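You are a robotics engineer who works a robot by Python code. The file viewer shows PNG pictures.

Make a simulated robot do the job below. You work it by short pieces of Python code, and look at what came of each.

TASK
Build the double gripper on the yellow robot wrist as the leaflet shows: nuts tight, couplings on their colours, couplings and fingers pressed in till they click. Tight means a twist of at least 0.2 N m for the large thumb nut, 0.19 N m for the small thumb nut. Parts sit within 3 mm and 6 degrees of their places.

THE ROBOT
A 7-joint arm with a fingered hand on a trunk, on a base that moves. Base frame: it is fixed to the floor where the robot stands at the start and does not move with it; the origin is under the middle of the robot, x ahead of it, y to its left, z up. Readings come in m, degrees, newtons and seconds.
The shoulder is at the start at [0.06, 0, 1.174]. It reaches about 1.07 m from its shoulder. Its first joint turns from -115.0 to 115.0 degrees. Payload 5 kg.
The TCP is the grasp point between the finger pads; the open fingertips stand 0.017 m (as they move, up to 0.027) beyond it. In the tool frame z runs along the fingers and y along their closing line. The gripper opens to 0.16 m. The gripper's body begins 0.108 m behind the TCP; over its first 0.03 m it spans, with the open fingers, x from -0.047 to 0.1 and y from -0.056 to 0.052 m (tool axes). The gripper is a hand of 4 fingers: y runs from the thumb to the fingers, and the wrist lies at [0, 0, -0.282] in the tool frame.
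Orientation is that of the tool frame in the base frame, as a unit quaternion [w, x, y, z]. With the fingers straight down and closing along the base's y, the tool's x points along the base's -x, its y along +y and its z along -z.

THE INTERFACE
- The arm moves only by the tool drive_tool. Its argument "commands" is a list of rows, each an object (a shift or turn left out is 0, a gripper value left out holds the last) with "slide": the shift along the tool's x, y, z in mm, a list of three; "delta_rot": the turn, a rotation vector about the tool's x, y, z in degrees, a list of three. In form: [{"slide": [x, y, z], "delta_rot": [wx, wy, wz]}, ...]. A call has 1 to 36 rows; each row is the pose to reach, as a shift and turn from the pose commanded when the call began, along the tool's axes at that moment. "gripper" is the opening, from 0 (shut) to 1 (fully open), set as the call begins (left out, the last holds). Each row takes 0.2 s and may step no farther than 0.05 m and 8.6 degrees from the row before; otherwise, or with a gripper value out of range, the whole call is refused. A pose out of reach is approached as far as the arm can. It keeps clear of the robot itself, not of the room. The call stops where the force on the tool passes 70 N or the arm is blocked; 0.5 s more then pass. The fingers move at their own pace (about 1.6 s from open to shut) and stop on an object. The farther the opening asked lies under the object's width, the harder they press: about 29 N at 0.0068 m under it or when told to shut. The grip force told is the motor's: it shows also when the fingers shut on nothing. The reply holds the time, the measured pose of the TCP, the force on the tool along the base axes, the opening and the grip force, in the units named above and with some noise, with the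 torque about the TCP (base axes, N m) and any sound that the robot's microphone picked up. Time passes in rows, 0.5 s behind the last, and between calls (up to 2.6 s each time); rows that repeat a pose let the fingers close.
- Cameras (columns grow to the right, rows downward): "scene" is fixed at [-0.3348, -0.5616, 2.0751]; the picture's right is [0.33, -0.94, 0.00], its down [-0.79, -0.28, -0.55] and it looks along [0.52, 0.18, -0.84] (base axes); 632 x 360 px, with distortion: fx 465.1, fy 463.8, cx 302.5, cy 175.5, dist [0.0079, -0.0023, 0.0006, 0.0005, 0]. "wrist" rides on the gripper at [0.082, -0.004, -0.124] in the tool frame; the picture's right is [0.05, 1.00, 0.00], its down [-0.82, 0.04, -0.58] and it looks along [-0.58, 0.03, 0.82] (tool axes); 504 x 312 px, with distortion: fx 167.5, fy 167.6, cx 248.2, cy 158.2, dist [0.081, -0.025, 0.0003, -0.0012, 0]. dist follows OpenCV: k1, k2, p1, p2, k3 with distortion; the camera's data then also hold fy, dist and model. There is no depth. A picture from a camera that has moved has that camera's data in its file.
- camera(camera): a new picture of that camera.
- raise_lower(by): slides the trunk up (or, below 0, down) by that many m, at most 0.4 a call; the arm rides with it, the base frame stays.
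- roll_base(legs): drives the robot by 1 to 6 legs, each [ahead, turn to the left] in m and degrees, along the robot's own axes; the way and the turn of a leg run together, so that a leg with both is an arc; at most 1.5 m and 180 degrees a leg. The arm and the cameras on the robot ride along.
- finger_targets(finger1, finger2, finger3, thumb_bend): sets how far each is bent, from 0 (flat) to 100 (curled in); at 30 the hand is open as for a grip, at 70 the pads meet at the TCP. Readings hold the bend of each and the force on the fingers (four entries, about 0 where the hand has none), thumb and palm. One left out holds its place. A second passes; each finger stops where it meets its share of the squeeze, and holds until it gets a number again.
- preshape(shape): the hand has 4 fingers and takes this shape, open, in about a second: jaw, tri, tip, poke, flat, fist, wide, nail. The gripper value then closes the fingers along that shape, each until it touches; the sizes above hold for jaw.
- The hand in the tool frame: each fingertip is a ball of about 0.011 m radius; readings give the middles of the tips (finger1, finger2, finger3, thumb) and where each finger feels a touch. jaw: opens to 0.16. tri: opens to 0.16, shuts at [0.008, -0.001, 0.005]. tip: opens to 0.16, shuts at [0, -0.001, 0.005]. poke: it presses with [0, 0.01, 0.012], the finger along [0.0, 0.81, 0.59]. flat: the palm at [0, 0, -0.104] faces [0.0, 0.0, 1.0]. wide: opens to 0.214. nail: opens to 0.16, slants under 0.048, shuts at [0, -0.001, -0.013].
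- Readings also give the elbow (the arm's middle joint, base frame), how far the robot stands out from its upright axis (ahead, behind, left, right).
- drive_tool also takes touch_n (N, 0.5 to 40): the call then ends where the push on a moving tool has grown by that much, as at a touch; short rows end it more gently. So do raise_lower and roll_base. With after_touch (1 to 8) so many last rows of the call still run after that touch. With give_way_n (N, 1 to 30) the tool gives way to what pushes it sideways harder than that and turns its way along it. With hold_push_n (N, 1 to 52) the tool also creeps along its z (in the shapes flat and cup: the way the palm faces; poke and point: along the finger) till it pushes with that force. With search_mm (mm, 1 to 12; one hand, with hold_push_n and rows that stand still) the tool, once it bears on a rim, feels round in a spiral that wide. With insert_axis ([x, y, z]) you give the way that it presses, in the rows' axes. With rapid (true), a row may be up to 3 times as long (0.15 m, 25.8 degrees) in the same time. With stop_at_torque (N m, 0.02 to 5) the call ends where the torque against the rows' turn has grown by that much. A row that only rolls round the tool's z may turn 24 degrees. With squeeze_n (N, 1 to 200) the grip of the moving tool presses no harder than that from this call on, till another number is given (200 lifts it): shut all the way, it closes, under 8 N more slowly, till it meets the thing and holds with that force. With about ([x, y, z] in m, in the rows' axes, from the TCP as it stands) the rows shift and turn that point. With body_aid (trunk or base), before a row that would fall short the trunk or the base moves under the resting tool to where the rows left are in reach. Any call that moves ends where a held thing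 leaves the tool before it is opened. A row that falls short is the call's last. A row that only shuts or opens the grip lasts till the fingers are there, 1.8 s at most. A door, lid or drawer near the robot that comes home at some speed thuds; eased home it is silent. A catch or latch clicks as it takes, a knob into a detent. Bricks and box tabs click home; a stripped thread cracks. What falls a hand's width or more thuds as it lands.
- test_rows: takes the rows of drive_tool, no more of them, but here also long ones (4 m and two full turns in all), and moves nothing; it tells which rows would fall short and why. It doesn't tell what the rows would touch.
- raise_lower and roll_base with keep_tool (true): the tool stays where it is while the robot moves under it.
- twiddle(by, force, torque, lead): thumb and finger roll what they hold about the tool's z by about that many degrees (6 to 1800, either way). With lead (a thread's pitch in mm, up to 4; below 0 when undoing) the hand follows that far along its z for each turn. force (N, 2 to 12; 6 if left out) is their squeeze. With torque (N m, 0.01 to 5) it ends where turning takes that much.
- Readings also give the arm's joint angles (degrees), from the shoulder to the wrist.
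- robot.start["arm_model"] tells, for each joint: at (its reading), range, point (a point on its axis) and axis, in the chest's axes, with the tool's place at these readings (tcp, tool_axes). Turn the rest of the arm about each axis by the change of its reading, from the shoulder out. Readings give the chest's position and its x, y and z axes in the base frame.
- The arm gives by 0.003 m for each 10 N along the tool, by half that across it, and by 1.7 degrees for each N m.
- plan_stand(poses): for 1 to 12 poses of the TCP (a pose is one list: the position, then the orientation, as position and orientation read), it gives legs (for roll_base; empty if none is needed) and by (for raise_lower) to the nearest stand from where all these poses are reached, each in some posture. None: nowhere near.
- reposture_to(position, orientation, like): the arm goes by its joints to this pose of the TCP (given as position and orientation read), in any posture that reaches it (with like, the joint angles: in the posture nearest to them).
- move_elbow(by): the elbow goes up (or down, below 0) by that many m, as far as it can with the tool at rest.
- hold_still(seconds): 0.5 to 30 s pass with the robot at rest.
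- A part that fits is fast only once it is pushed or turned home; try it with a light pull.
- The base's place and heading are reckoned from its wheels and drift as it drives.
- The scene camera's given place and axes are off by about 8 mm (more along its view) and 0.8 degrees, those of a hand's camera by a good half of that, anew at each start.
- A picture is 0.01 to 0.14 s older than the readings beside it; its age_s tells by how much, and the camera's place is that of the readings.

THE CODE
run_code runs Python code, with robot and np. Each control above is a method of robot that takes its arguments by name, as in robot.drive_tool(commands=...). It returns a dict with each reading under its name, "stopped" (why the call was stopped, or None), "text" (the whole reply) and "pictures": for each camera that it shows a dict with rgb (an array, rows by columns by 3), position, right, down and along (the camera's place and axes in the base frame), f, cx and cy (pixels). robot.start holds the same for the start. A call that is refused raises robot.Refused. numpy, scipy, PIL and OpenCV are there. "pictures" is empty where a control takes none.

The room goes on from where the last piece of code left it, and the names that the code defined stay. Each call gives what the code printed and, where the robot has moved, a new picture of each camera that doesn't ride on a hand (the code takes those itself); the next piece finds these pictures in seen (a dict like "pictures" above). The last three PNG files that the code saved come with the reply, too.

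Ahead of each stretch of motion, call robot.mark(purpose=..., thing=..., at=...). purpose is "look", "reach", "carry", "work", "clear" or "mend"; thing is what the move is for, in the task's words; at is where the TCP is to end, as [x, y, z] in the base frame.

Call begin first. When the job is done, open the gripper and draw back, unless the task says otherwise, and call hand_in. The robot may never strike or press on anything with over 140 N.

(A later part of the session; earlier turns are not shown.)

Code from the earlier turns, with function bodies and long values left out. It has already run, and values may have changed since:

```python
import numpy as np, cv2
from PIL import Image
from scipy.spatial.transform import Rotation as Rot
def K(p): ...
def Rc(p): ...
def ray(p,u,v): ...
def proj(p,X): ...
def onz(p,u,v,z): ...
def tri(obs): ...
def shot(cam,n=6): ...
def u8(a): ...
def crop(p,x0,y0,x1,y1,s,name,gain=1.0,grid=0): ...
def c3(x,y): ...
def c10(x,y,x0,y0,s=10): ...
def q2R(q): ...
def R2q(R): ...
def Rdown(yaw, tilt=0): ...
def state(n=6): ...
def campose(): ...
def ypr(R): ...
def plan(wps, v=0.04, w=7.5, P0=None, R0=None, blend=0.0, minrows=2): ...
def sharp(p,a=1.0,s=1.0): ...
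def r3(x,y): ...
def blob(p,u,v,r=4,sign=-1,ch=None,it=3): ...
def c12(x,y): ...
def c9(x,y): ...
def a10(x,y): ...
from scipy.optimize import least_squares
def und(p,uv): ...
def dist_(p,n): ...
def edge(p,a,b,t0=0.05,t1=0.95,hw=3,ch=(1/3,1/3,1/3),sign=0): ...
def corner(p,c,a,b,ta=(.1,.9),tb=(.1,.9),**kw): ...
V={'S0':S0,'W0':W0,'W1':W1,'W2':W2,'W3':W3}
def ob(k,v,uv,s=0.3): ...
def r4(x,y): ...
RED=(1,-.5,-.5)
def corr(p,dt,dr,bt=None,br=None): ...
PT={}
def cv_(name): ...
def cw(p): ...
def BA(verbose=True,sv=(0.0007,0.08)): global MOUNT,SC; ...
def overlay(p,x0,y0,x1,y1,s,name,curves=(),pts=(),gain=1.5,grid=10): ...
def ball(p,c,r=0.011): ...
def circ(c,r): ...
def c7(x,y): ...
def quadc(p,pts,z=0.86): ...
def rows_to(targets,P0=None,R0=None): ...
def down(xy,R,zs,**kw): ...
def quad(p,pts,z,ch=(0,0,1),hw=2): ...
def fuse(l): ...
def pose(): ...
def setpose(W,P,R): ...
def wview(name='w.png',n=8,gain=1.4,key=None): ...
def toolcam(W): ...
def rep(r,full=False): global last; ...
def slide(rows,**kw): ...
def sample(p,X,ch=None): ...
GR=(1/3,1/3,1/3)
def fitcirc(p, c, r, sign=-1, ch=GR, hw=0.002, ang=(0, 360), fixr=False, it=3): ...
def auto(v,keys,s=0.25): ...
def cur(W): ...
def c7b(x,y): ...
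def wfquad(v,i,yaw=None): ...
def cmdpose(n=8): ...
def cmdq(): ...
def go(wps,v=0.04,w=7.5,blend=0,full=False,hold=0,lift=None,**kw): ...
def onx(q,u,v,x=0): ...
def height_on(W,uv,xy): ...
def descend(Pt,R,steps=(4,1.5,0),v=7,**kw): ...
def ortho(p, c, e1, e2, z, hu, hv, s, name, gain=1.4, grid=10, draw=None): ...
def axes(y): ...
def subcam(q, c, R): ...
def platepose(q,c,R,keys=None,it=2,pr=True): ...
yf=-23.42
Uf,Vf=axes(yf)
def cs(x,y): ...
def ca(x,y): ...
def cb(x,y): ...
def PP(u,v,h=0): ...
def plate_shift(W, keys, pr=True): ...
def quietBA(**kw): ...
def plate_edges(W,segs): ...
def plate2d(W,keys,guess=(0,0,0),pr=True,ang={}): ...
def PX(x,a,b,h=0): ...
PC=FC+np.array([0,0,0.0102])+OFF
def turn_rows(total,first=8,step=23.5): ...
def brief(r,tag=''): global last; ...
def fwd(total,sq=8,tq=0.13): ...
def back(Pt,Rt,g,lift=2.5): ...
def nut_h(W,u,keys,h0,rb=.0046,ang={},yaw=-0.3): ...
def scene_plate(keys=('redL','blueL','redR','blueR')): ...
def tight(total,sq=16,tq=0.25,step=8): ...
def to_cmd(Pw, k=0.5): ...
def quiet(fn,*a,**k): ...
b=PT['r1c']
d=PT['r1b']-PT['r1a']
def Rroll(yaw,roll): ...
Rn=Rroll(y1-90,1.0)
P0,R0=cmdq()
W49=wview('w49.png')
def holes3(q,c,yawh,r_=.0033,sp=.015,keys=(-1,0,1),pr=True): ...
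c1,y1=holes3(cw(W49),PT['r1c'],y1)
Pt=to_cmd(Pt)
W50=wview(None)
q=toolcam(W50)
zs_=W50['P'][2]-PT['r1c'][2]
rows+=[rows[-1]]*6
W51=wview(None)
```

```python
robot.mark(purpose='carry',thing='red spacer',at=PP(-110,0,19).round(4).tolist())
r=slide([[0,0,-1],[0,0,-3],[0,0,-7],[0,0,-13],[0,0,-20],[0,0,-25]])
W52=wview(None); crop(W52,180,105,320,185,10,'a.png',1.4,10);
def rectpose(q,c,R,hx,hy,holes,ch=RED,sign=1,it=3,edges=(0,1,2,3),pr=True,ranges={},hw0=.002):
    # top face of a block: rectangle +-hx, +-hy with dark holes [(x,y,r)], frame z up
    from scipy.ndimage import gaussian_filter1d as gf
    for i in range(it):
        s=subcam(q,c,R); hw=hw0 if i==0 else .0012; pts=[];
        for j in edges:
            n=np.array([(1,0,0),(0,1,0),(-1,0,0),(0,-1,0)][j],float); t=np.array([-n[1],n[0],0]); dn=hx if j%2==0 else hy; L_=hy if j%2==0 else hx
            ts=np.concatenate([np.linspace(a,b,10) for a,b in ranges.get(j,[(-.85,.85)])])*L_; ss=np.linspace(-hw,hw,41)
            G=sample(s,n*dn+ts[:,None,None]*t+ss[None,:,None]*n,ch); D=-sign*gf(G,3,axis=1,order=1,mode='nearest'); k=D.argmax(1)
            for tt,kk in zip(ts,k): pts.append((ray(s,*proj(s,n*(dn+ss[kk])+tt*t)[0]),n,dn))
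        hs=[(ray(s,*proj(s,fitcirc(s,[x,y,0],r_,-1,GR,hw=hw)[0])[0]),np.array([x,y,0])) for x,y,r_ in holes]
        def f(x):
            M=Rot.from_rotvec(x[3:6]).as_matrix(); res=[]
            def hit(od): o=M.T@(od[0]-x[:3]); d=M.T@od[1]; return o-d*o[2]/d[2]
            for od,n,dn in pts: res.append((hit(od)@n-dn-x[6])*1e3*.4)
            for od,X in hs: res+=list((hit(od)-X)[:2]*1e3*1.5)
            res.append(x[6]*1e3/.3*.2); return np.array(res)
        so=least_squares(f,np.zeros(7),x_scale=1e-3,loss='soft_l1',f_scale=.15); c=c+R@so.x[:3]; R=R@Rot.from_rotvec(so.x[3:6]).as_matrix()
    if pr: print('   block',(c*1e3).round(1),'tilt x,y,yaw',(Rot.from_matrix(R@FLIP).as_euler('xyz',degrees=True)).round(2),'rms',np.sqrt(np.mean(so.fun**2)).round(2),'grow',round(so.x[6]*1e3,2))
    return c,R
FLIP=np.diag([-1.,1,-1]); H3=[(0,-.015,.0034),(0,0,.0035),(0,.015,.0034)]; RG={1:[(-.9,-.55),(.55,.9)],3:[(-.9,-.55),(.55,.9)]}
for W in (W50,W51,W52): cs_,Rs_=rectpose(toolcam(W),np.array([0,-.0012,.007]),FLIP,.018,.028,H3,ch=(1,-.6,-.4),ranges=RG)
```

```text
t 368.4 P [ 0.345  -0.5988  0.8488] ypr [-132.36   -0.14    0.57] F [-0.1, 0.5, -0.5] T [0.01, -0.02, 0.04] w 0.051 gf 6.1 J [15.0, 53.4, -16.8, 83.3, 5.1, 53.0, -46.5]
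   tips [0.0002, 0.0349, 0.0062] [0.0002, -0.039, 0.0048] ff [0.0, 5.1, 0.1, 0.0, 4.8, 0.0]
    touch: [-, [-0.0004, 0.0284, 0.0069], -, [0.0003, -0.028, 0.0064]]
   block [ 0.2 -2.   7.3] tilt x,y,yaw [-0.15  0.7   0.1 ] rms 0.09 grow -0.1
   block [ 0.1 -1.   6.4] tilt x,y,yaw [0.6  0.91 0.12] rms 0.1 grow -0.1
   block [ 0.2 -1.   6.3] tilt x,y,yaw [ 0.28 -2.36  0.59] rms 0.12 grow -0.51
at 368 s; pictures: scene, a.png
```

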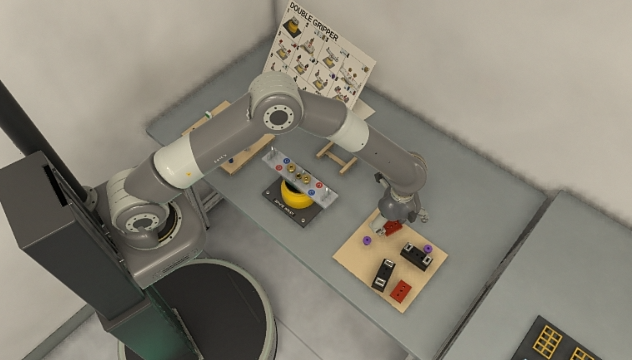

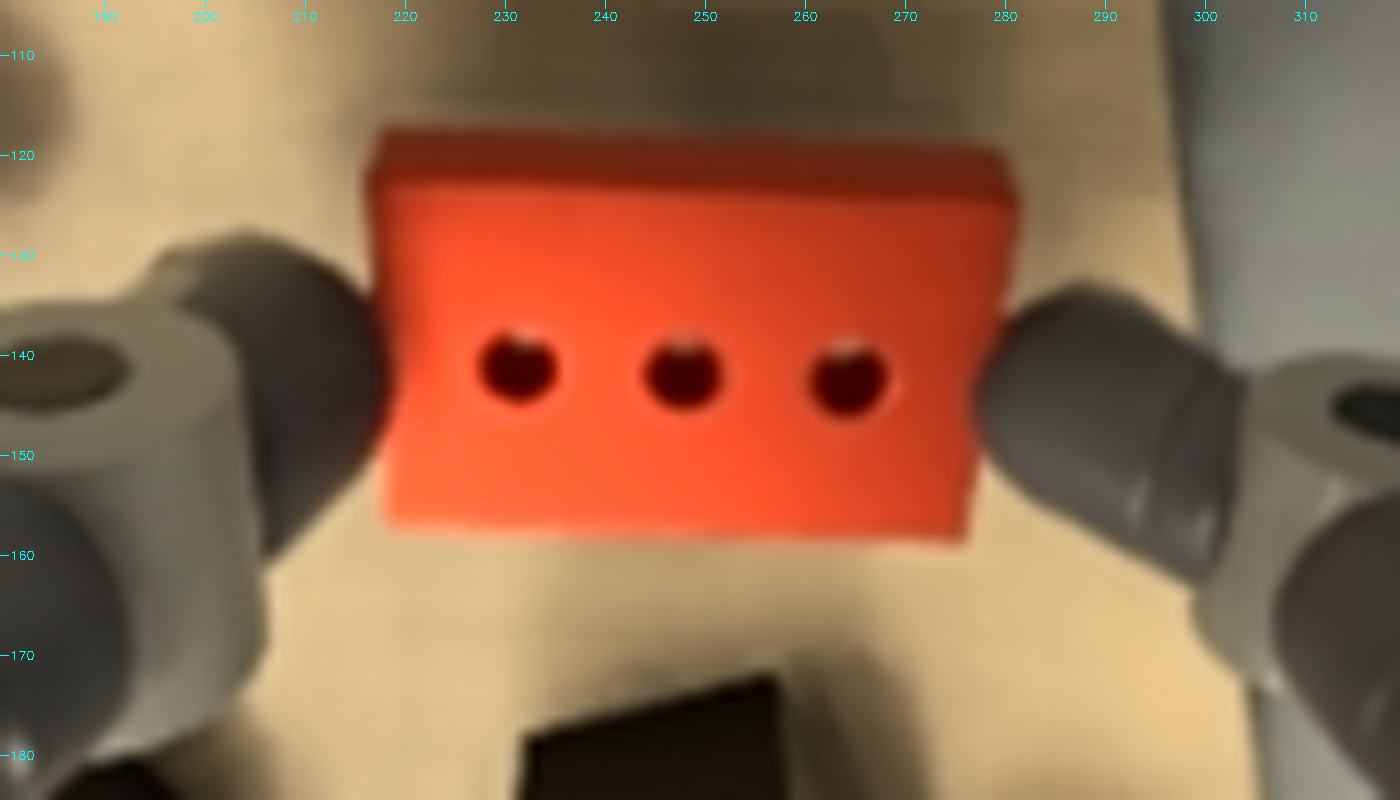

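```python
PYAW=-0.55
def PQ(a,b,h=0): return PX((0,0,PYAW),a,b,h)
ct=np.array([0.0001,-0.001,0.0064]); Rs=Rroll(yf+PYAW-90-0.1,-0.45); print(ypr(Rs))
Pt=PQ(-110,0)-Rs@ct; Pt[2]=0.989
P0,R0=cmdq()
r=go([(P0+[0.01,0.02,0.12],R0),(np.array([0.385,-0.47,1.01]),Rroll(-125,-.45)),(Pt+[-0.005,-0.03,0.018],Rs),(Pt,Rs)],blend=1.2,v=0.035)
W53=wview('w53.png'); crop(W53,180,85,320,185,10,'a.png',1.4,10)
cs_,Rs_=rectpose(toolcam(W53),ct,FLIP,.018,.028,H3,ch=(1,-.6,-.4),ranges=RG)
```

```text
[-114.07    0.      0.45]
t 372.3 P [ 0.427  -0.2068  0.9939] ypr [-113.87   -0.33    0.39] F [-0.4, 0.2, 0.3] T [0.0, -0.01, 0.02] w 0.0312 gf 0.0 J [-21.5, 12.9, -10.2, 125.9, -9.5, 47.7, -15.5]
   tips [-0.0006, 0.0249, 0.0061] [0.0002, -0.0285, 0.0042] ff [0.0, 0.0, 0.0, 0.0, 0.1, 0.0]
    stopped in row 17: the held thing left the tool; the commanded pose is now the measured one
    err to target (mm) [ -3.6 -10.6   4.9]
   block [ 12.6  -0.8 -12.8] tilt x,y,yaw [18.47 -4.83  3.19] rms 0.27 grow -0.05
at 373 s; pictures: scene, w53.png, a.png
```

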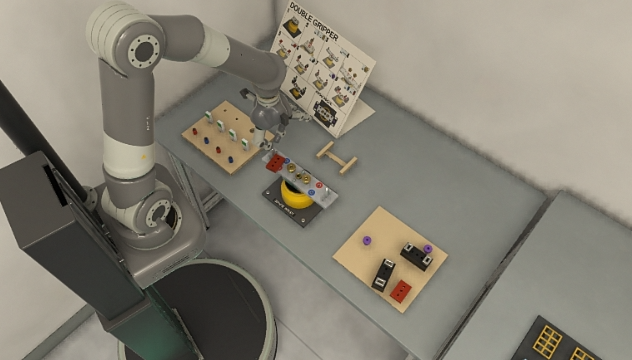

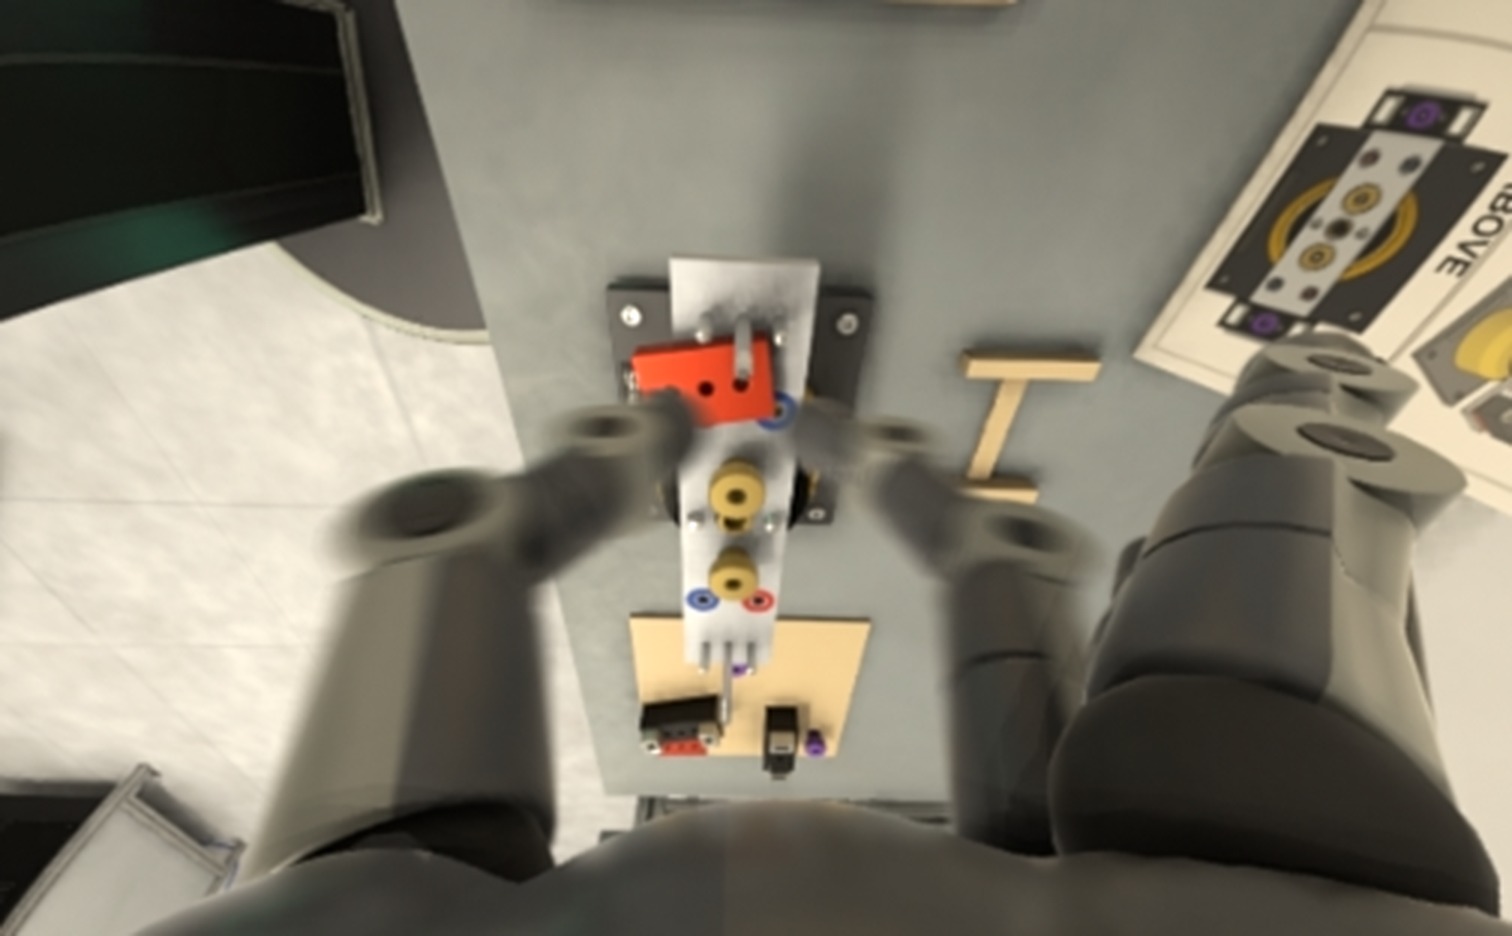

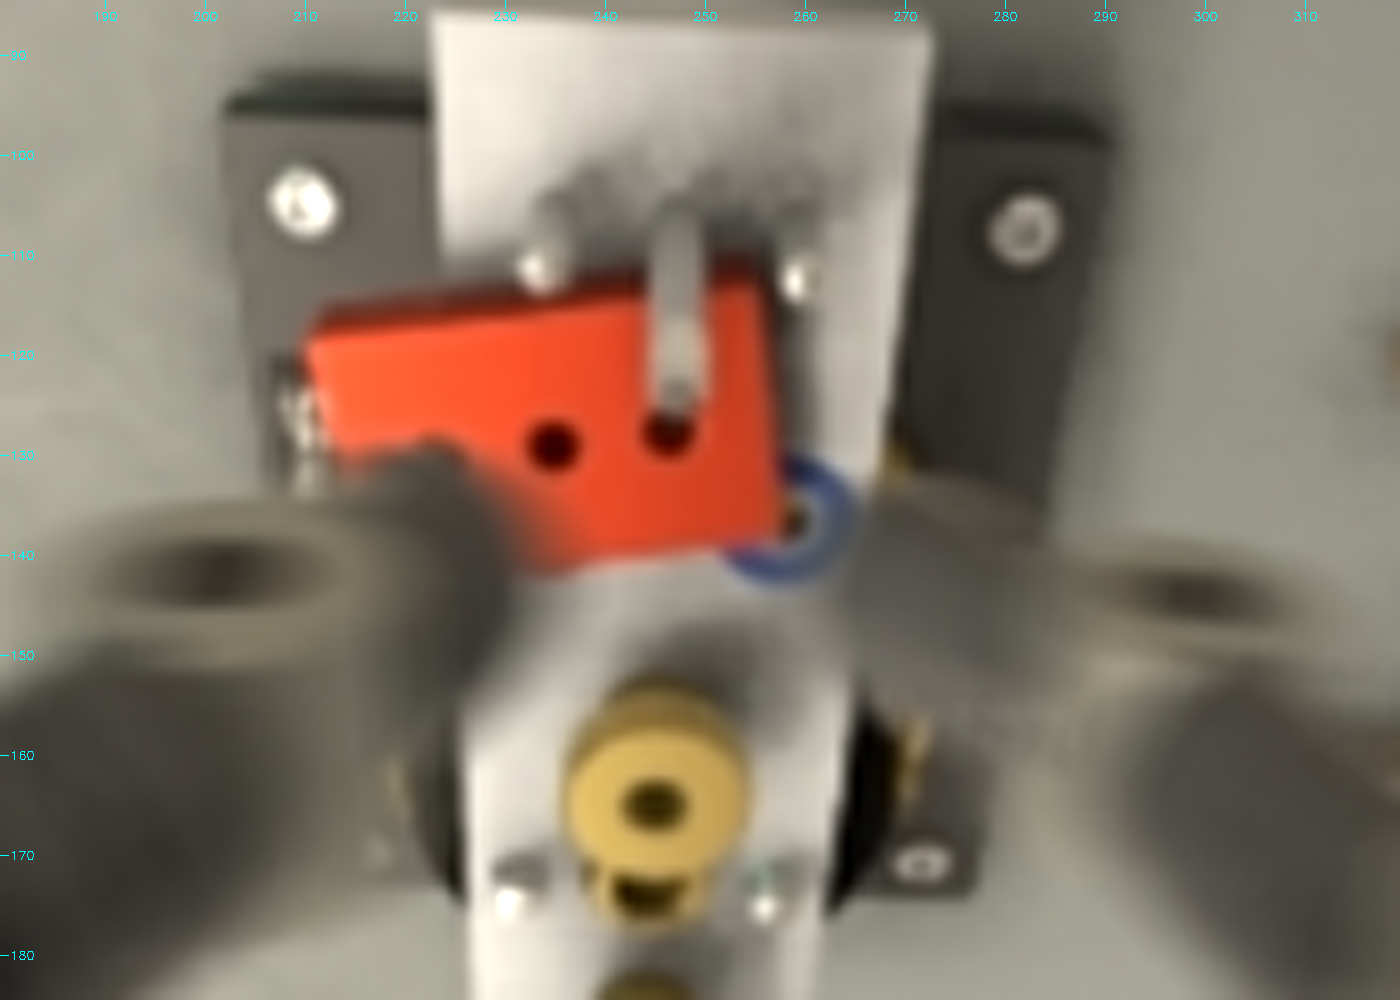

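```python
W54=wview('w54.png'); q=cw(W54)
px=plate2d(W54,['redR','blueR'],(0,0,PYAW)); plate_edges(W54,[(-128,-112,-29),(-128,-85,29),(-10,125,29),(-10,125,-29)])
ortho(q,PC+Uf*-0.08,Uf,Vf,PC[2]+0.012,60,55,10,'a.png',1.3)
crop(W54,180,85,320,185,10,'b.png',1.4,10);
```

```text
plate u,v,yaw [ 3.09 -0.15 -0.65] res [[-0.0, -0.4], [0.0, 0.3]]
edge [[-128.1, -28.2], [-112.1, -28.2]] angle 0.15
edge [[-127.9, 30.4], [-84.9, 30.3]] angle -0.16
edge [[-9.9, 29.9], [124.3, 25.8]] angle -1.71
edge [[-10.0, -29.0], [125.1, -30.7]] angle -0.73
at 373 s; pictures: w54.png, a.png, b.png
```

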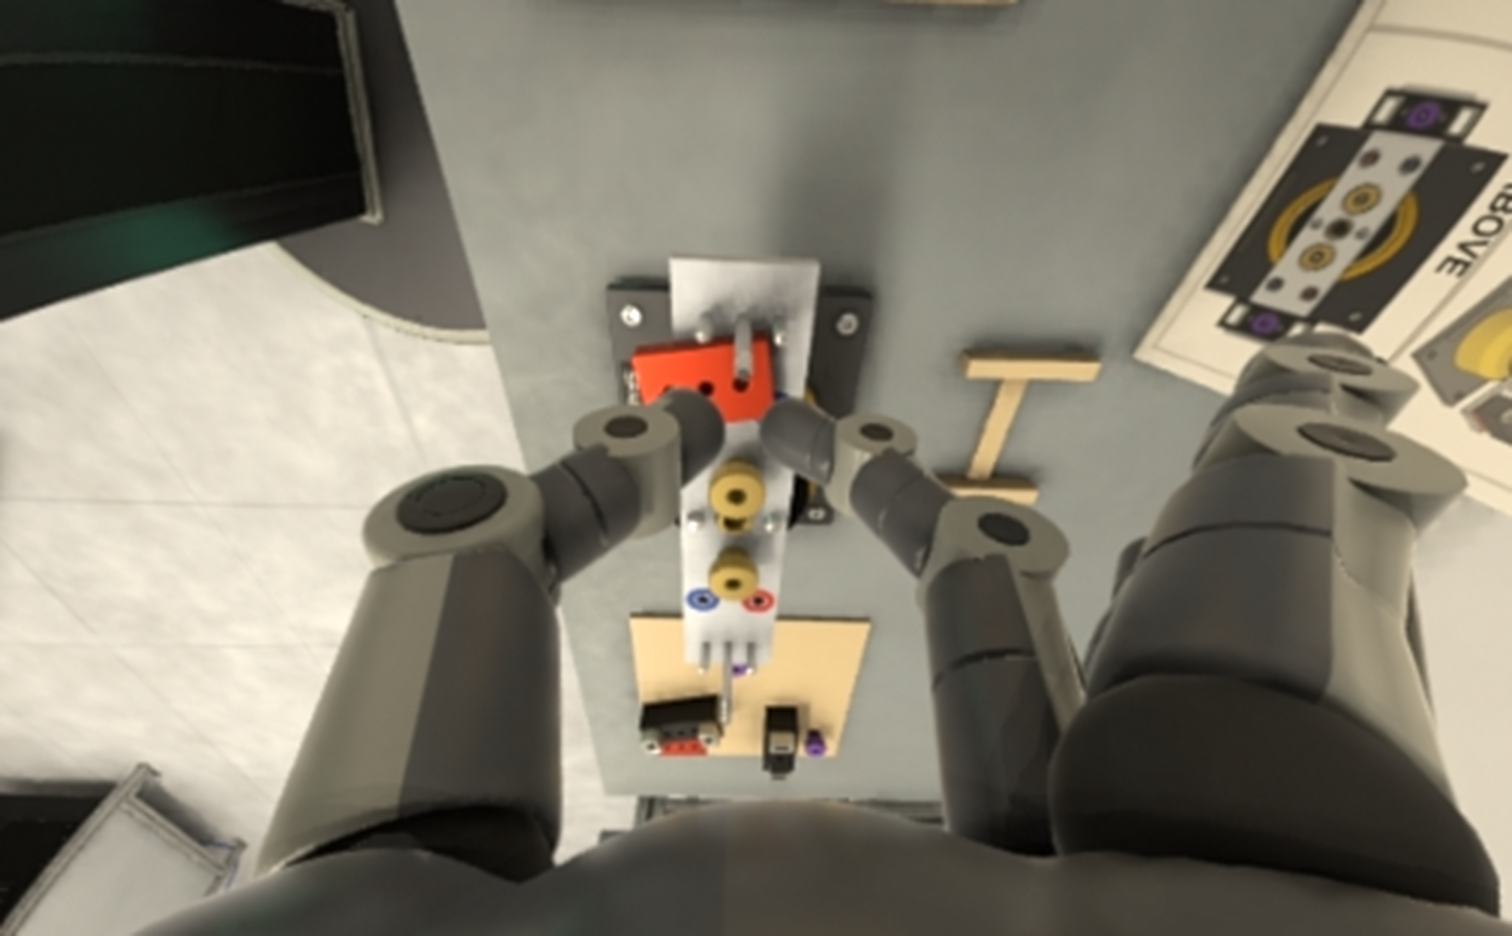

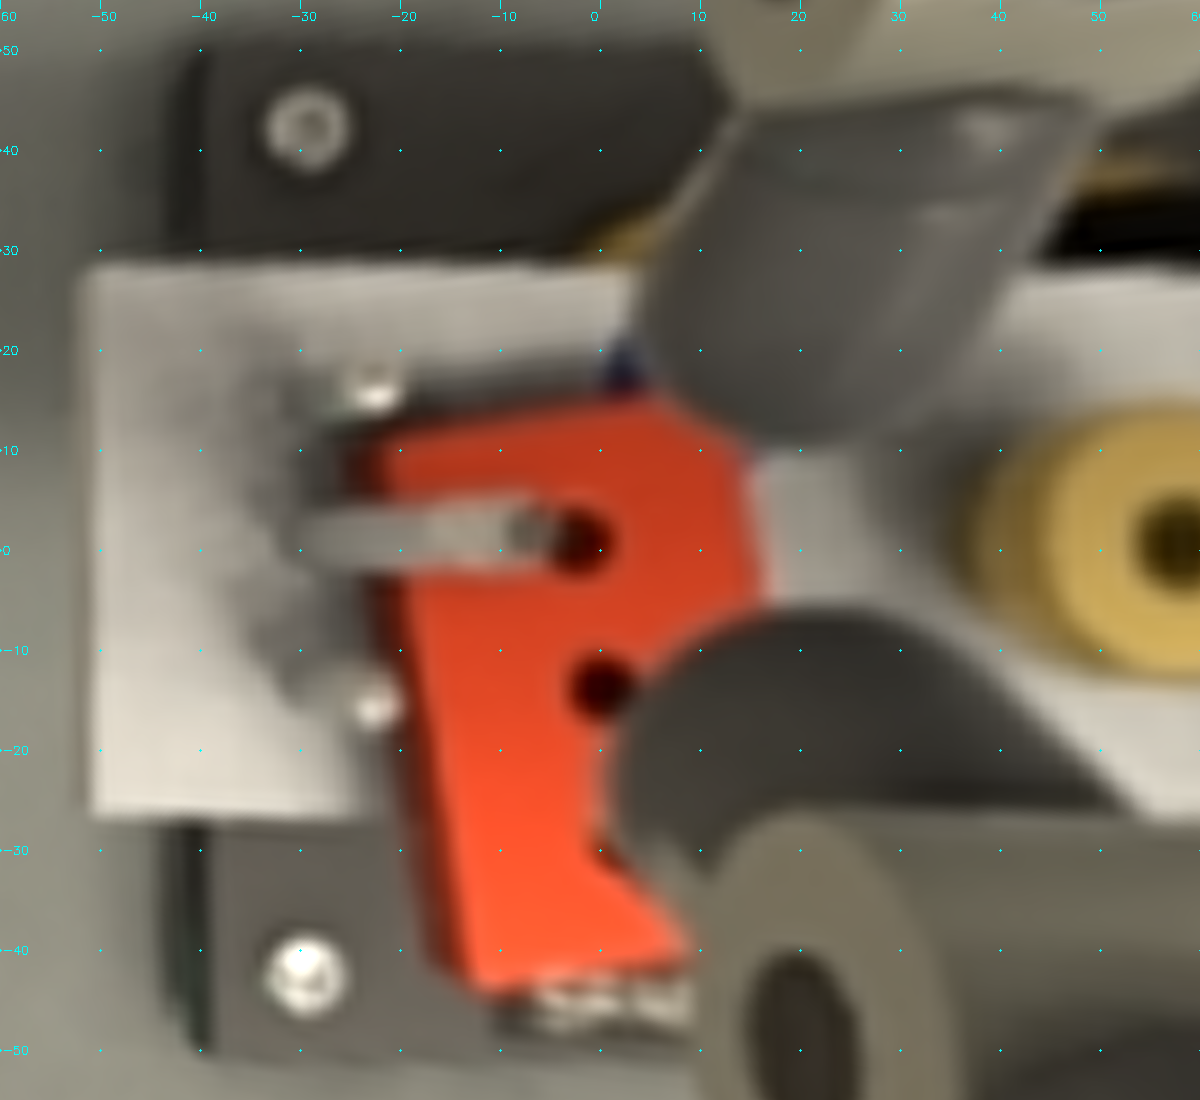

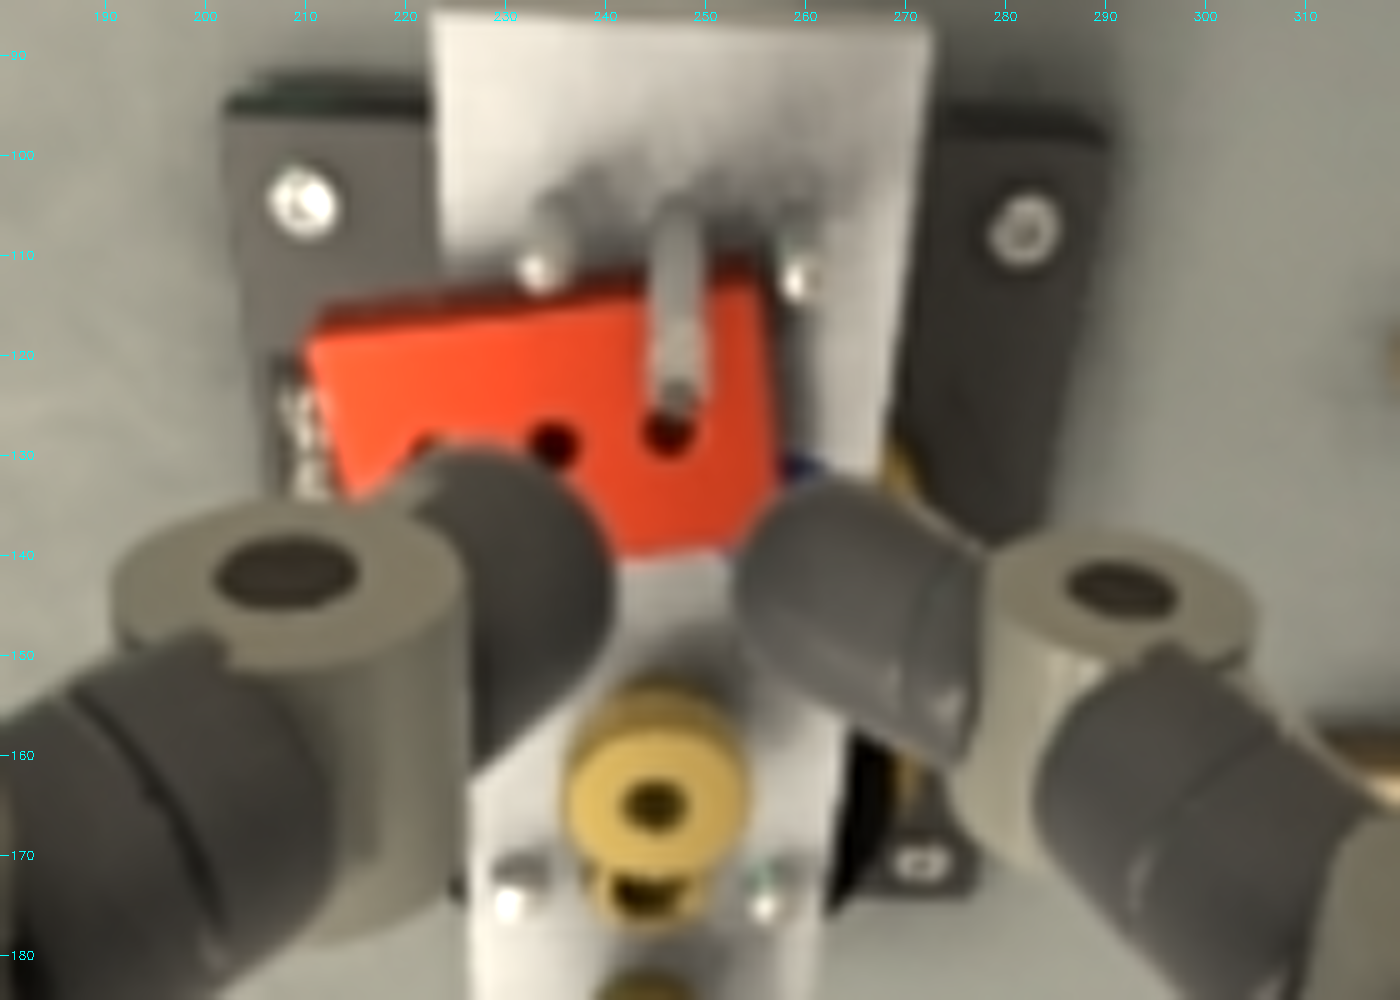

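```python
import inspect
W=wview('w.png',key='W55'); q=cw(W)
print(W['P'],ypr(W['R']))
ortho(q,PP(-90,-5),Uf,Vf,PC[2]+0.012,60,50,10,'o.png')
S=shot('scene',8); V['S55']=S
Image.fromarray(u8(S['rgb']*1.2)).resize((1896,1080),Image.LANCZOS).save('s.png')
```

```text
[ 0.42699731 -0.20675875  0.99385014] [-113.87   -0.33    0.39]
at 373 s; pictures: w.png, o.png, s.png
```

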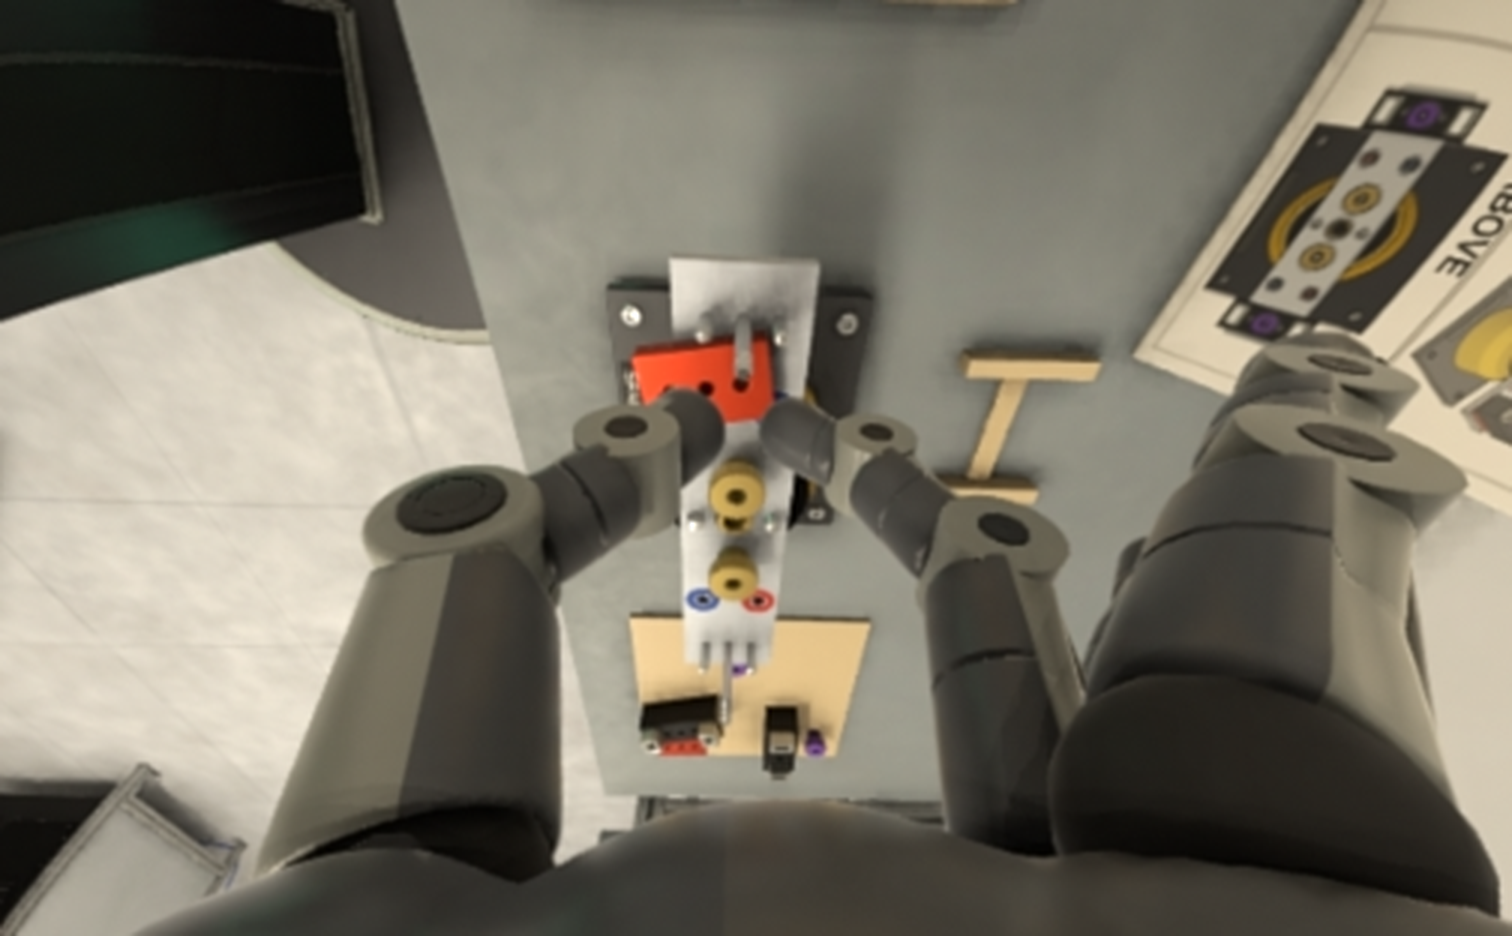

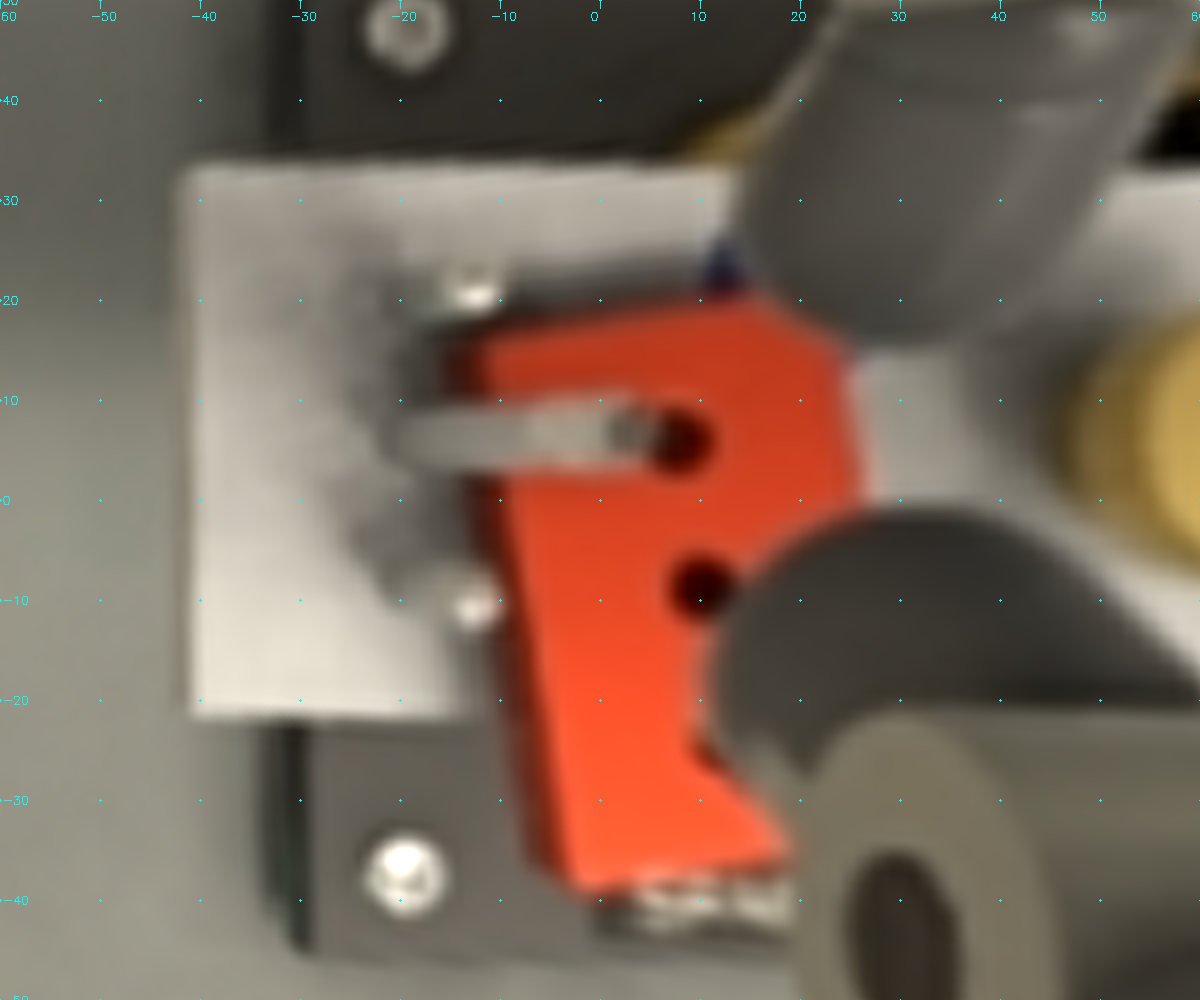

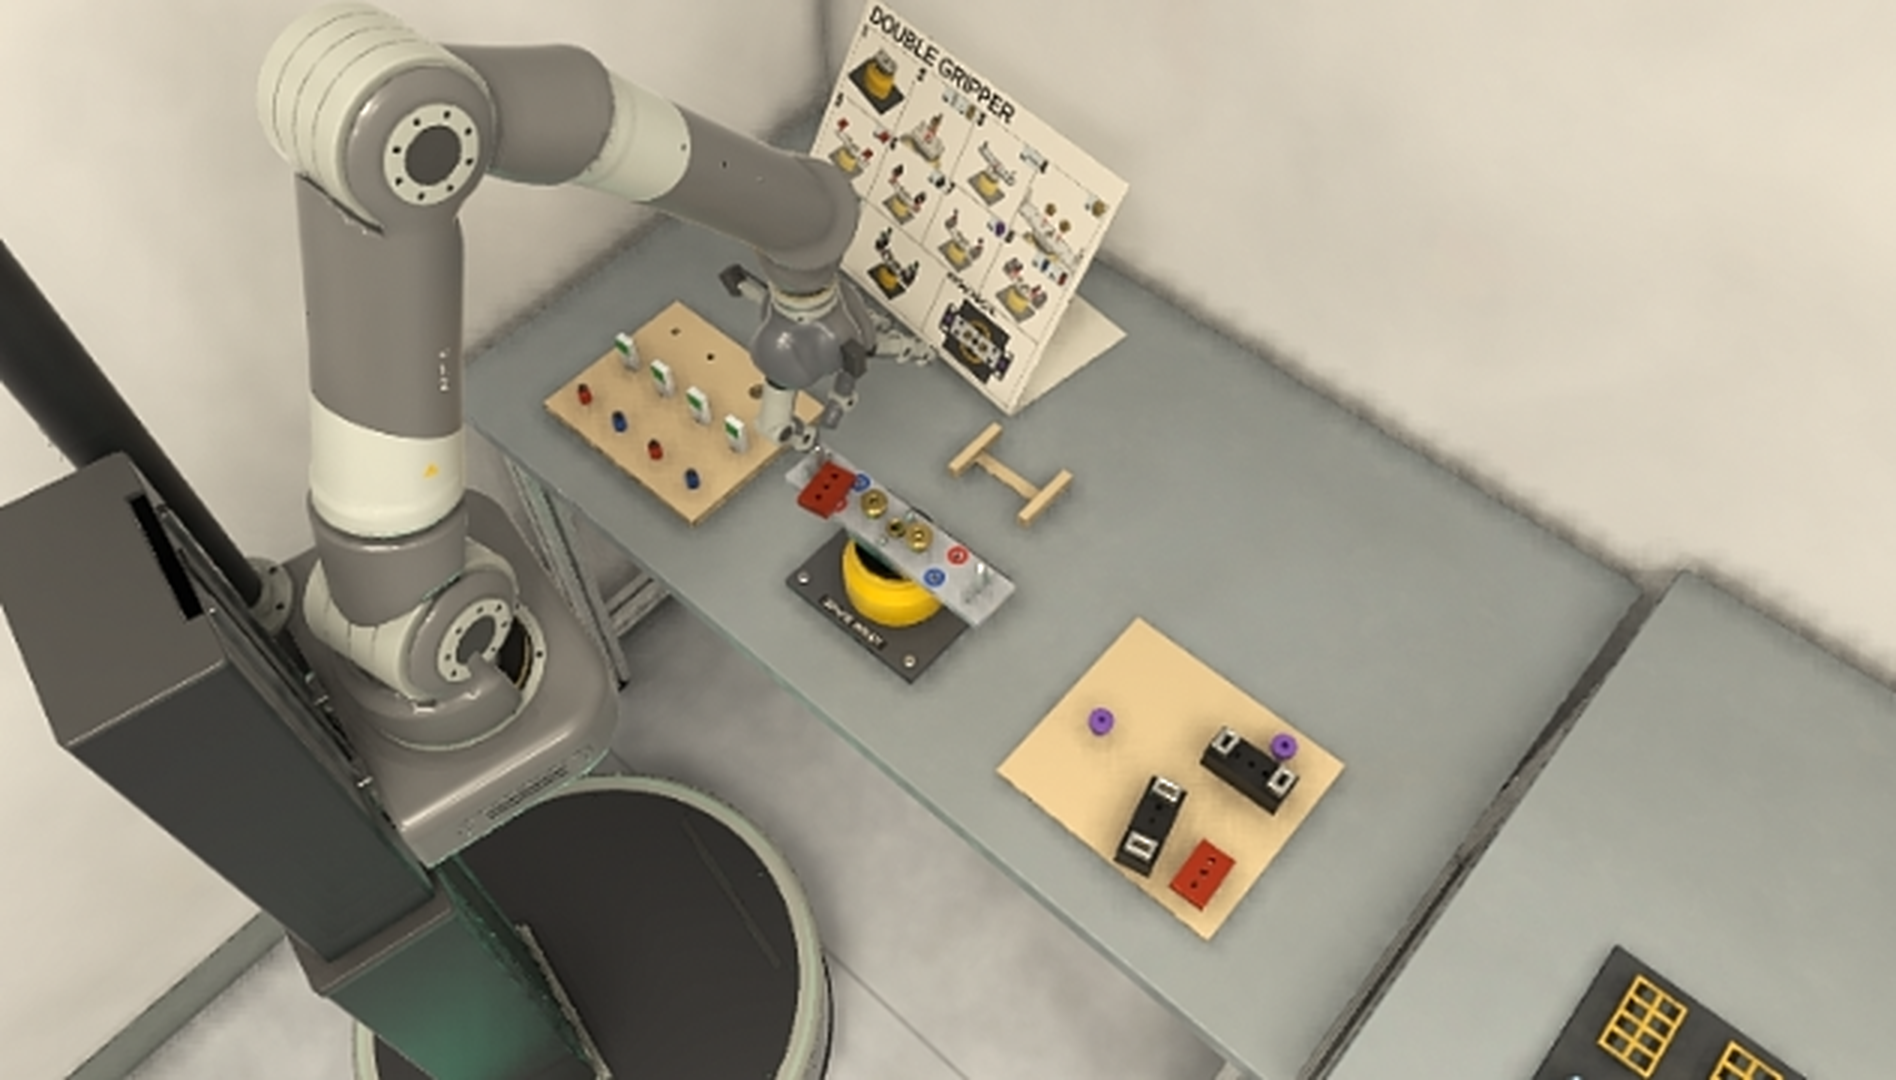

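```python
q=cw(V['W55'])
c1,y1=holes3(q,PP(-80,-14,12),yf+9,keys=(0,1))
ax=np.array([np.cos(np.radians(yf+9.3)),np.sin(np.radians(yf+9.3)),0])
G=c1+ax*0.0145-Uf*0.001; G[2]=0.955
Rg=Rroll(yf+9.3-90,-1.4)
print(G, (G-PC)@Uf,(G-PC)@Vf)
robot.mark(purpose='mend',thing='red spacer',at=[float(G[0]),float(G[1]),0.922])
P0,R0=cmdq()
mid=G.copy(); mid[2]=0.985
r=go([(mid,Rroll(yf+6-90,-1)),(G,Rg)],v=0.008,w=2.5,blend=0.008,gripper=0.6)
W=wview('w.png',key='W56'); q=cw(W)
ortho(q,PP(-80,0),Uf,Vf,PC[2]+0.012,60,60,8,'o.png')
```

```text
hole [ 0.4042 -0.2174  0.9225] 3.09 0.29
   hole [ 0.4183 -0.2214  0.9225] 3.12 0.31
   centre [ 0.404  -0.2173  0.9225] dir -15.71 span 0.0147
[ 0.41849118 -0.21995334  0.955     ] -0.083193928226733 0.0003287102694179318
t 375.4 P [ 0.4189 -0.2197  0.9557] ypr [-104.09    0.14    1.39] F [0.5, 0.0, 0.5] T [0.01, -0.01, 0.01] w 0.0947 gf 0.1 J [-16.8, 16.8, -8.2, 128.1, -5.2, 39.4, -27.4]
   tips [0.0, 0.0584, 0.0059] [-0.0005, -0.0613, 0.005] ff [0.0, 0.1, 0.0, 0.0, 0.1, 0.0]
    err to target (mm) [0.5 0.3 0.7]
at 375 s; pictures: scene, w.png, o.png
```

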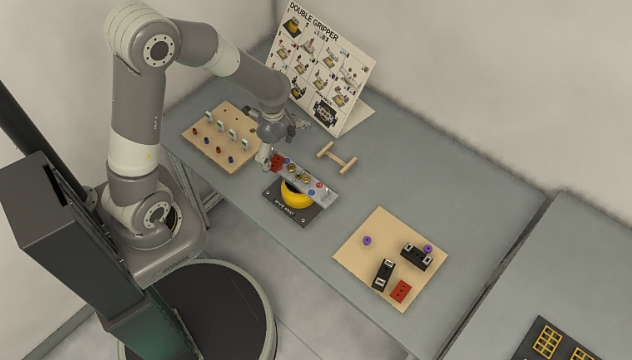

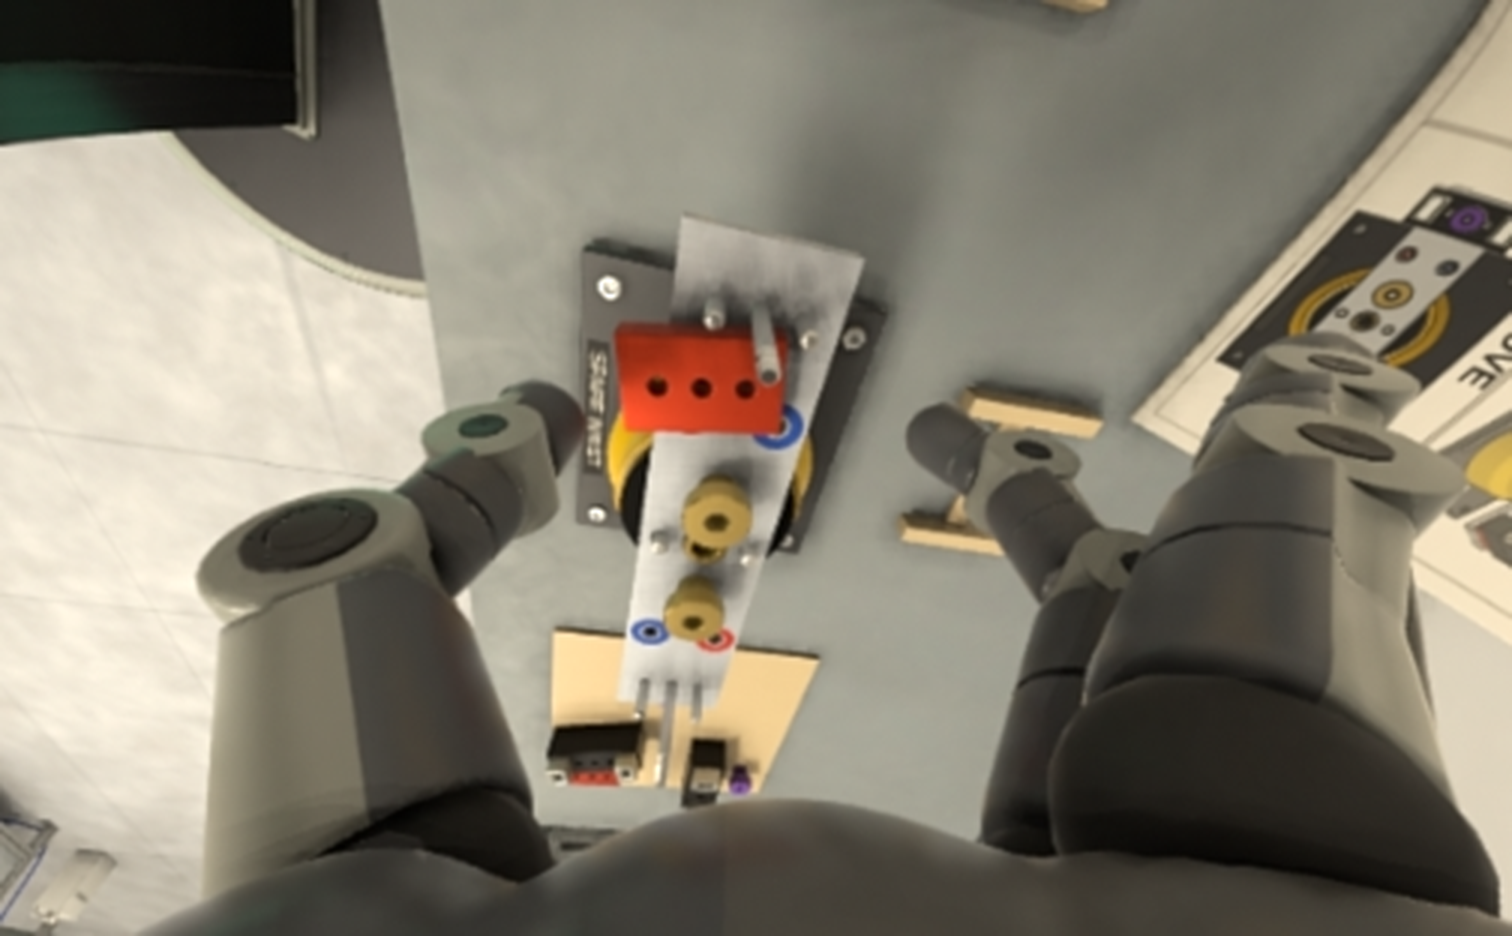

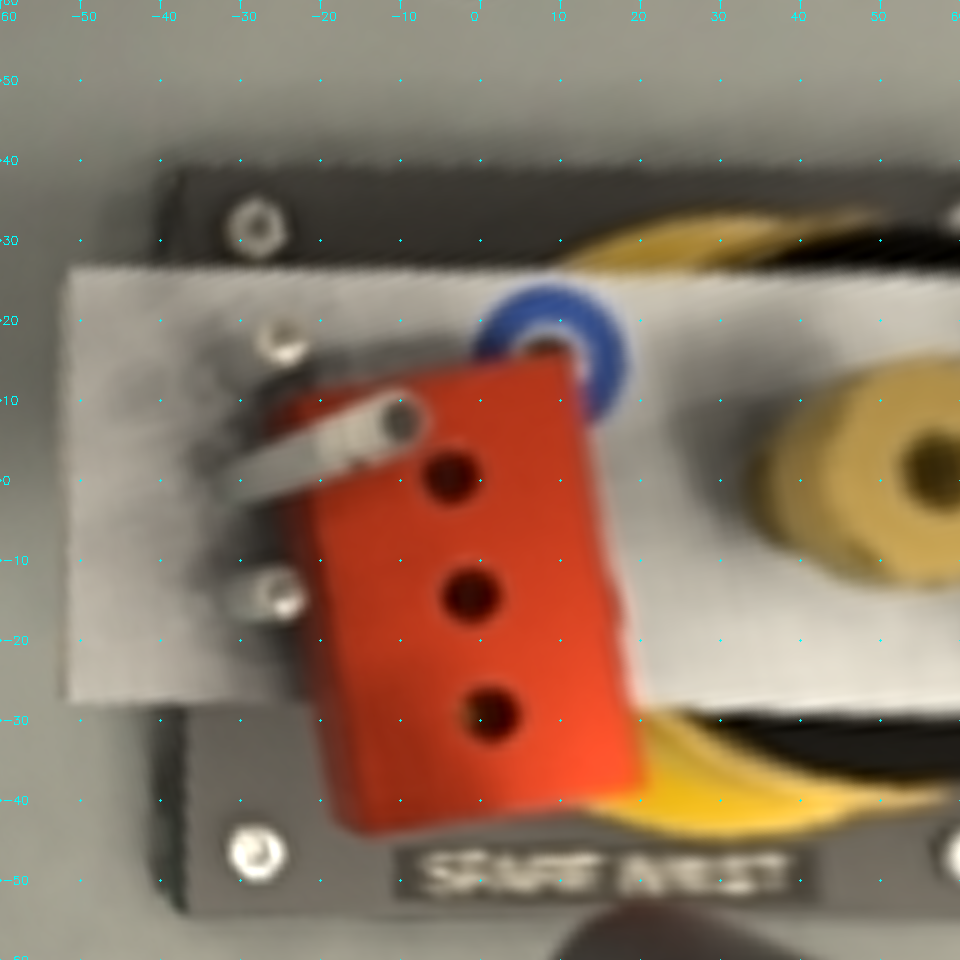

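```python
W=V['W56']; q=cw(W)
c1,y1=holes3(q,PP(-81,-14.3,12),yf+9.5)
P,R=W['P'],W['R']
print('spacer in tool',(R.T@(c1-P)*1e3).round(1), 'yaw diff',y1-(ypr(R)[0]+90))
print('uv',(c1-PC)@Uf*1e3,(c1-PC)@Vf*1e3)
print(cmdpose())
print(FLIP,H3,RG)
```

```text
hole [ 0.3894 -0.2126  0.9225] 3.42 0.27
   hole [ 0.404  -0.216   0.9225] 3.5 0.22
   hole [ 0.4187 -0.2195  0.9225] 3.29 0.21
   centre [ 0.404  -0.216   0.9225] dir -13.28 span 0.0301
spacer in tool [ -0.2 -16.2  32.9] yaw diff 0.8138791137409864
uv -81.03860752044271 -14.509934216700291
cmd [ 0.4186 -0.2199  0.9548] [-1.0405e+02 -1.0000e-01  1.6900e+00] rms 0.27 meas-cmd (tool, mm) [ 0.3  0.3 -0.9] tips [[0.0002, 0.0591, 0.0061], [-0.0001, -0.0609, 0.0048]]
(array([ 0.41860226, -0.21994   ,  0.95482183]), array([[ 0.24278203,  0.96967281,  0.02813426],
       [ 0.97007935, -0.24262826, -0.00880795],
       [-0.00171466,  0.02943087, -0.99956535]]))
[[-1.  0.  0.]
 [ 0.  1.  0.]
 [ 0.  0. -1.]] [(0, -0.015, 0.0034), (0, 0, 0.0035), (0, 0.015, 0.0034)] {1: [(-0.9, -0.55), (0.55, 0.9)], 3: [(-0.9, -0.55), (0.55, 0.9)]}
at 375 s; pictures: scene
```

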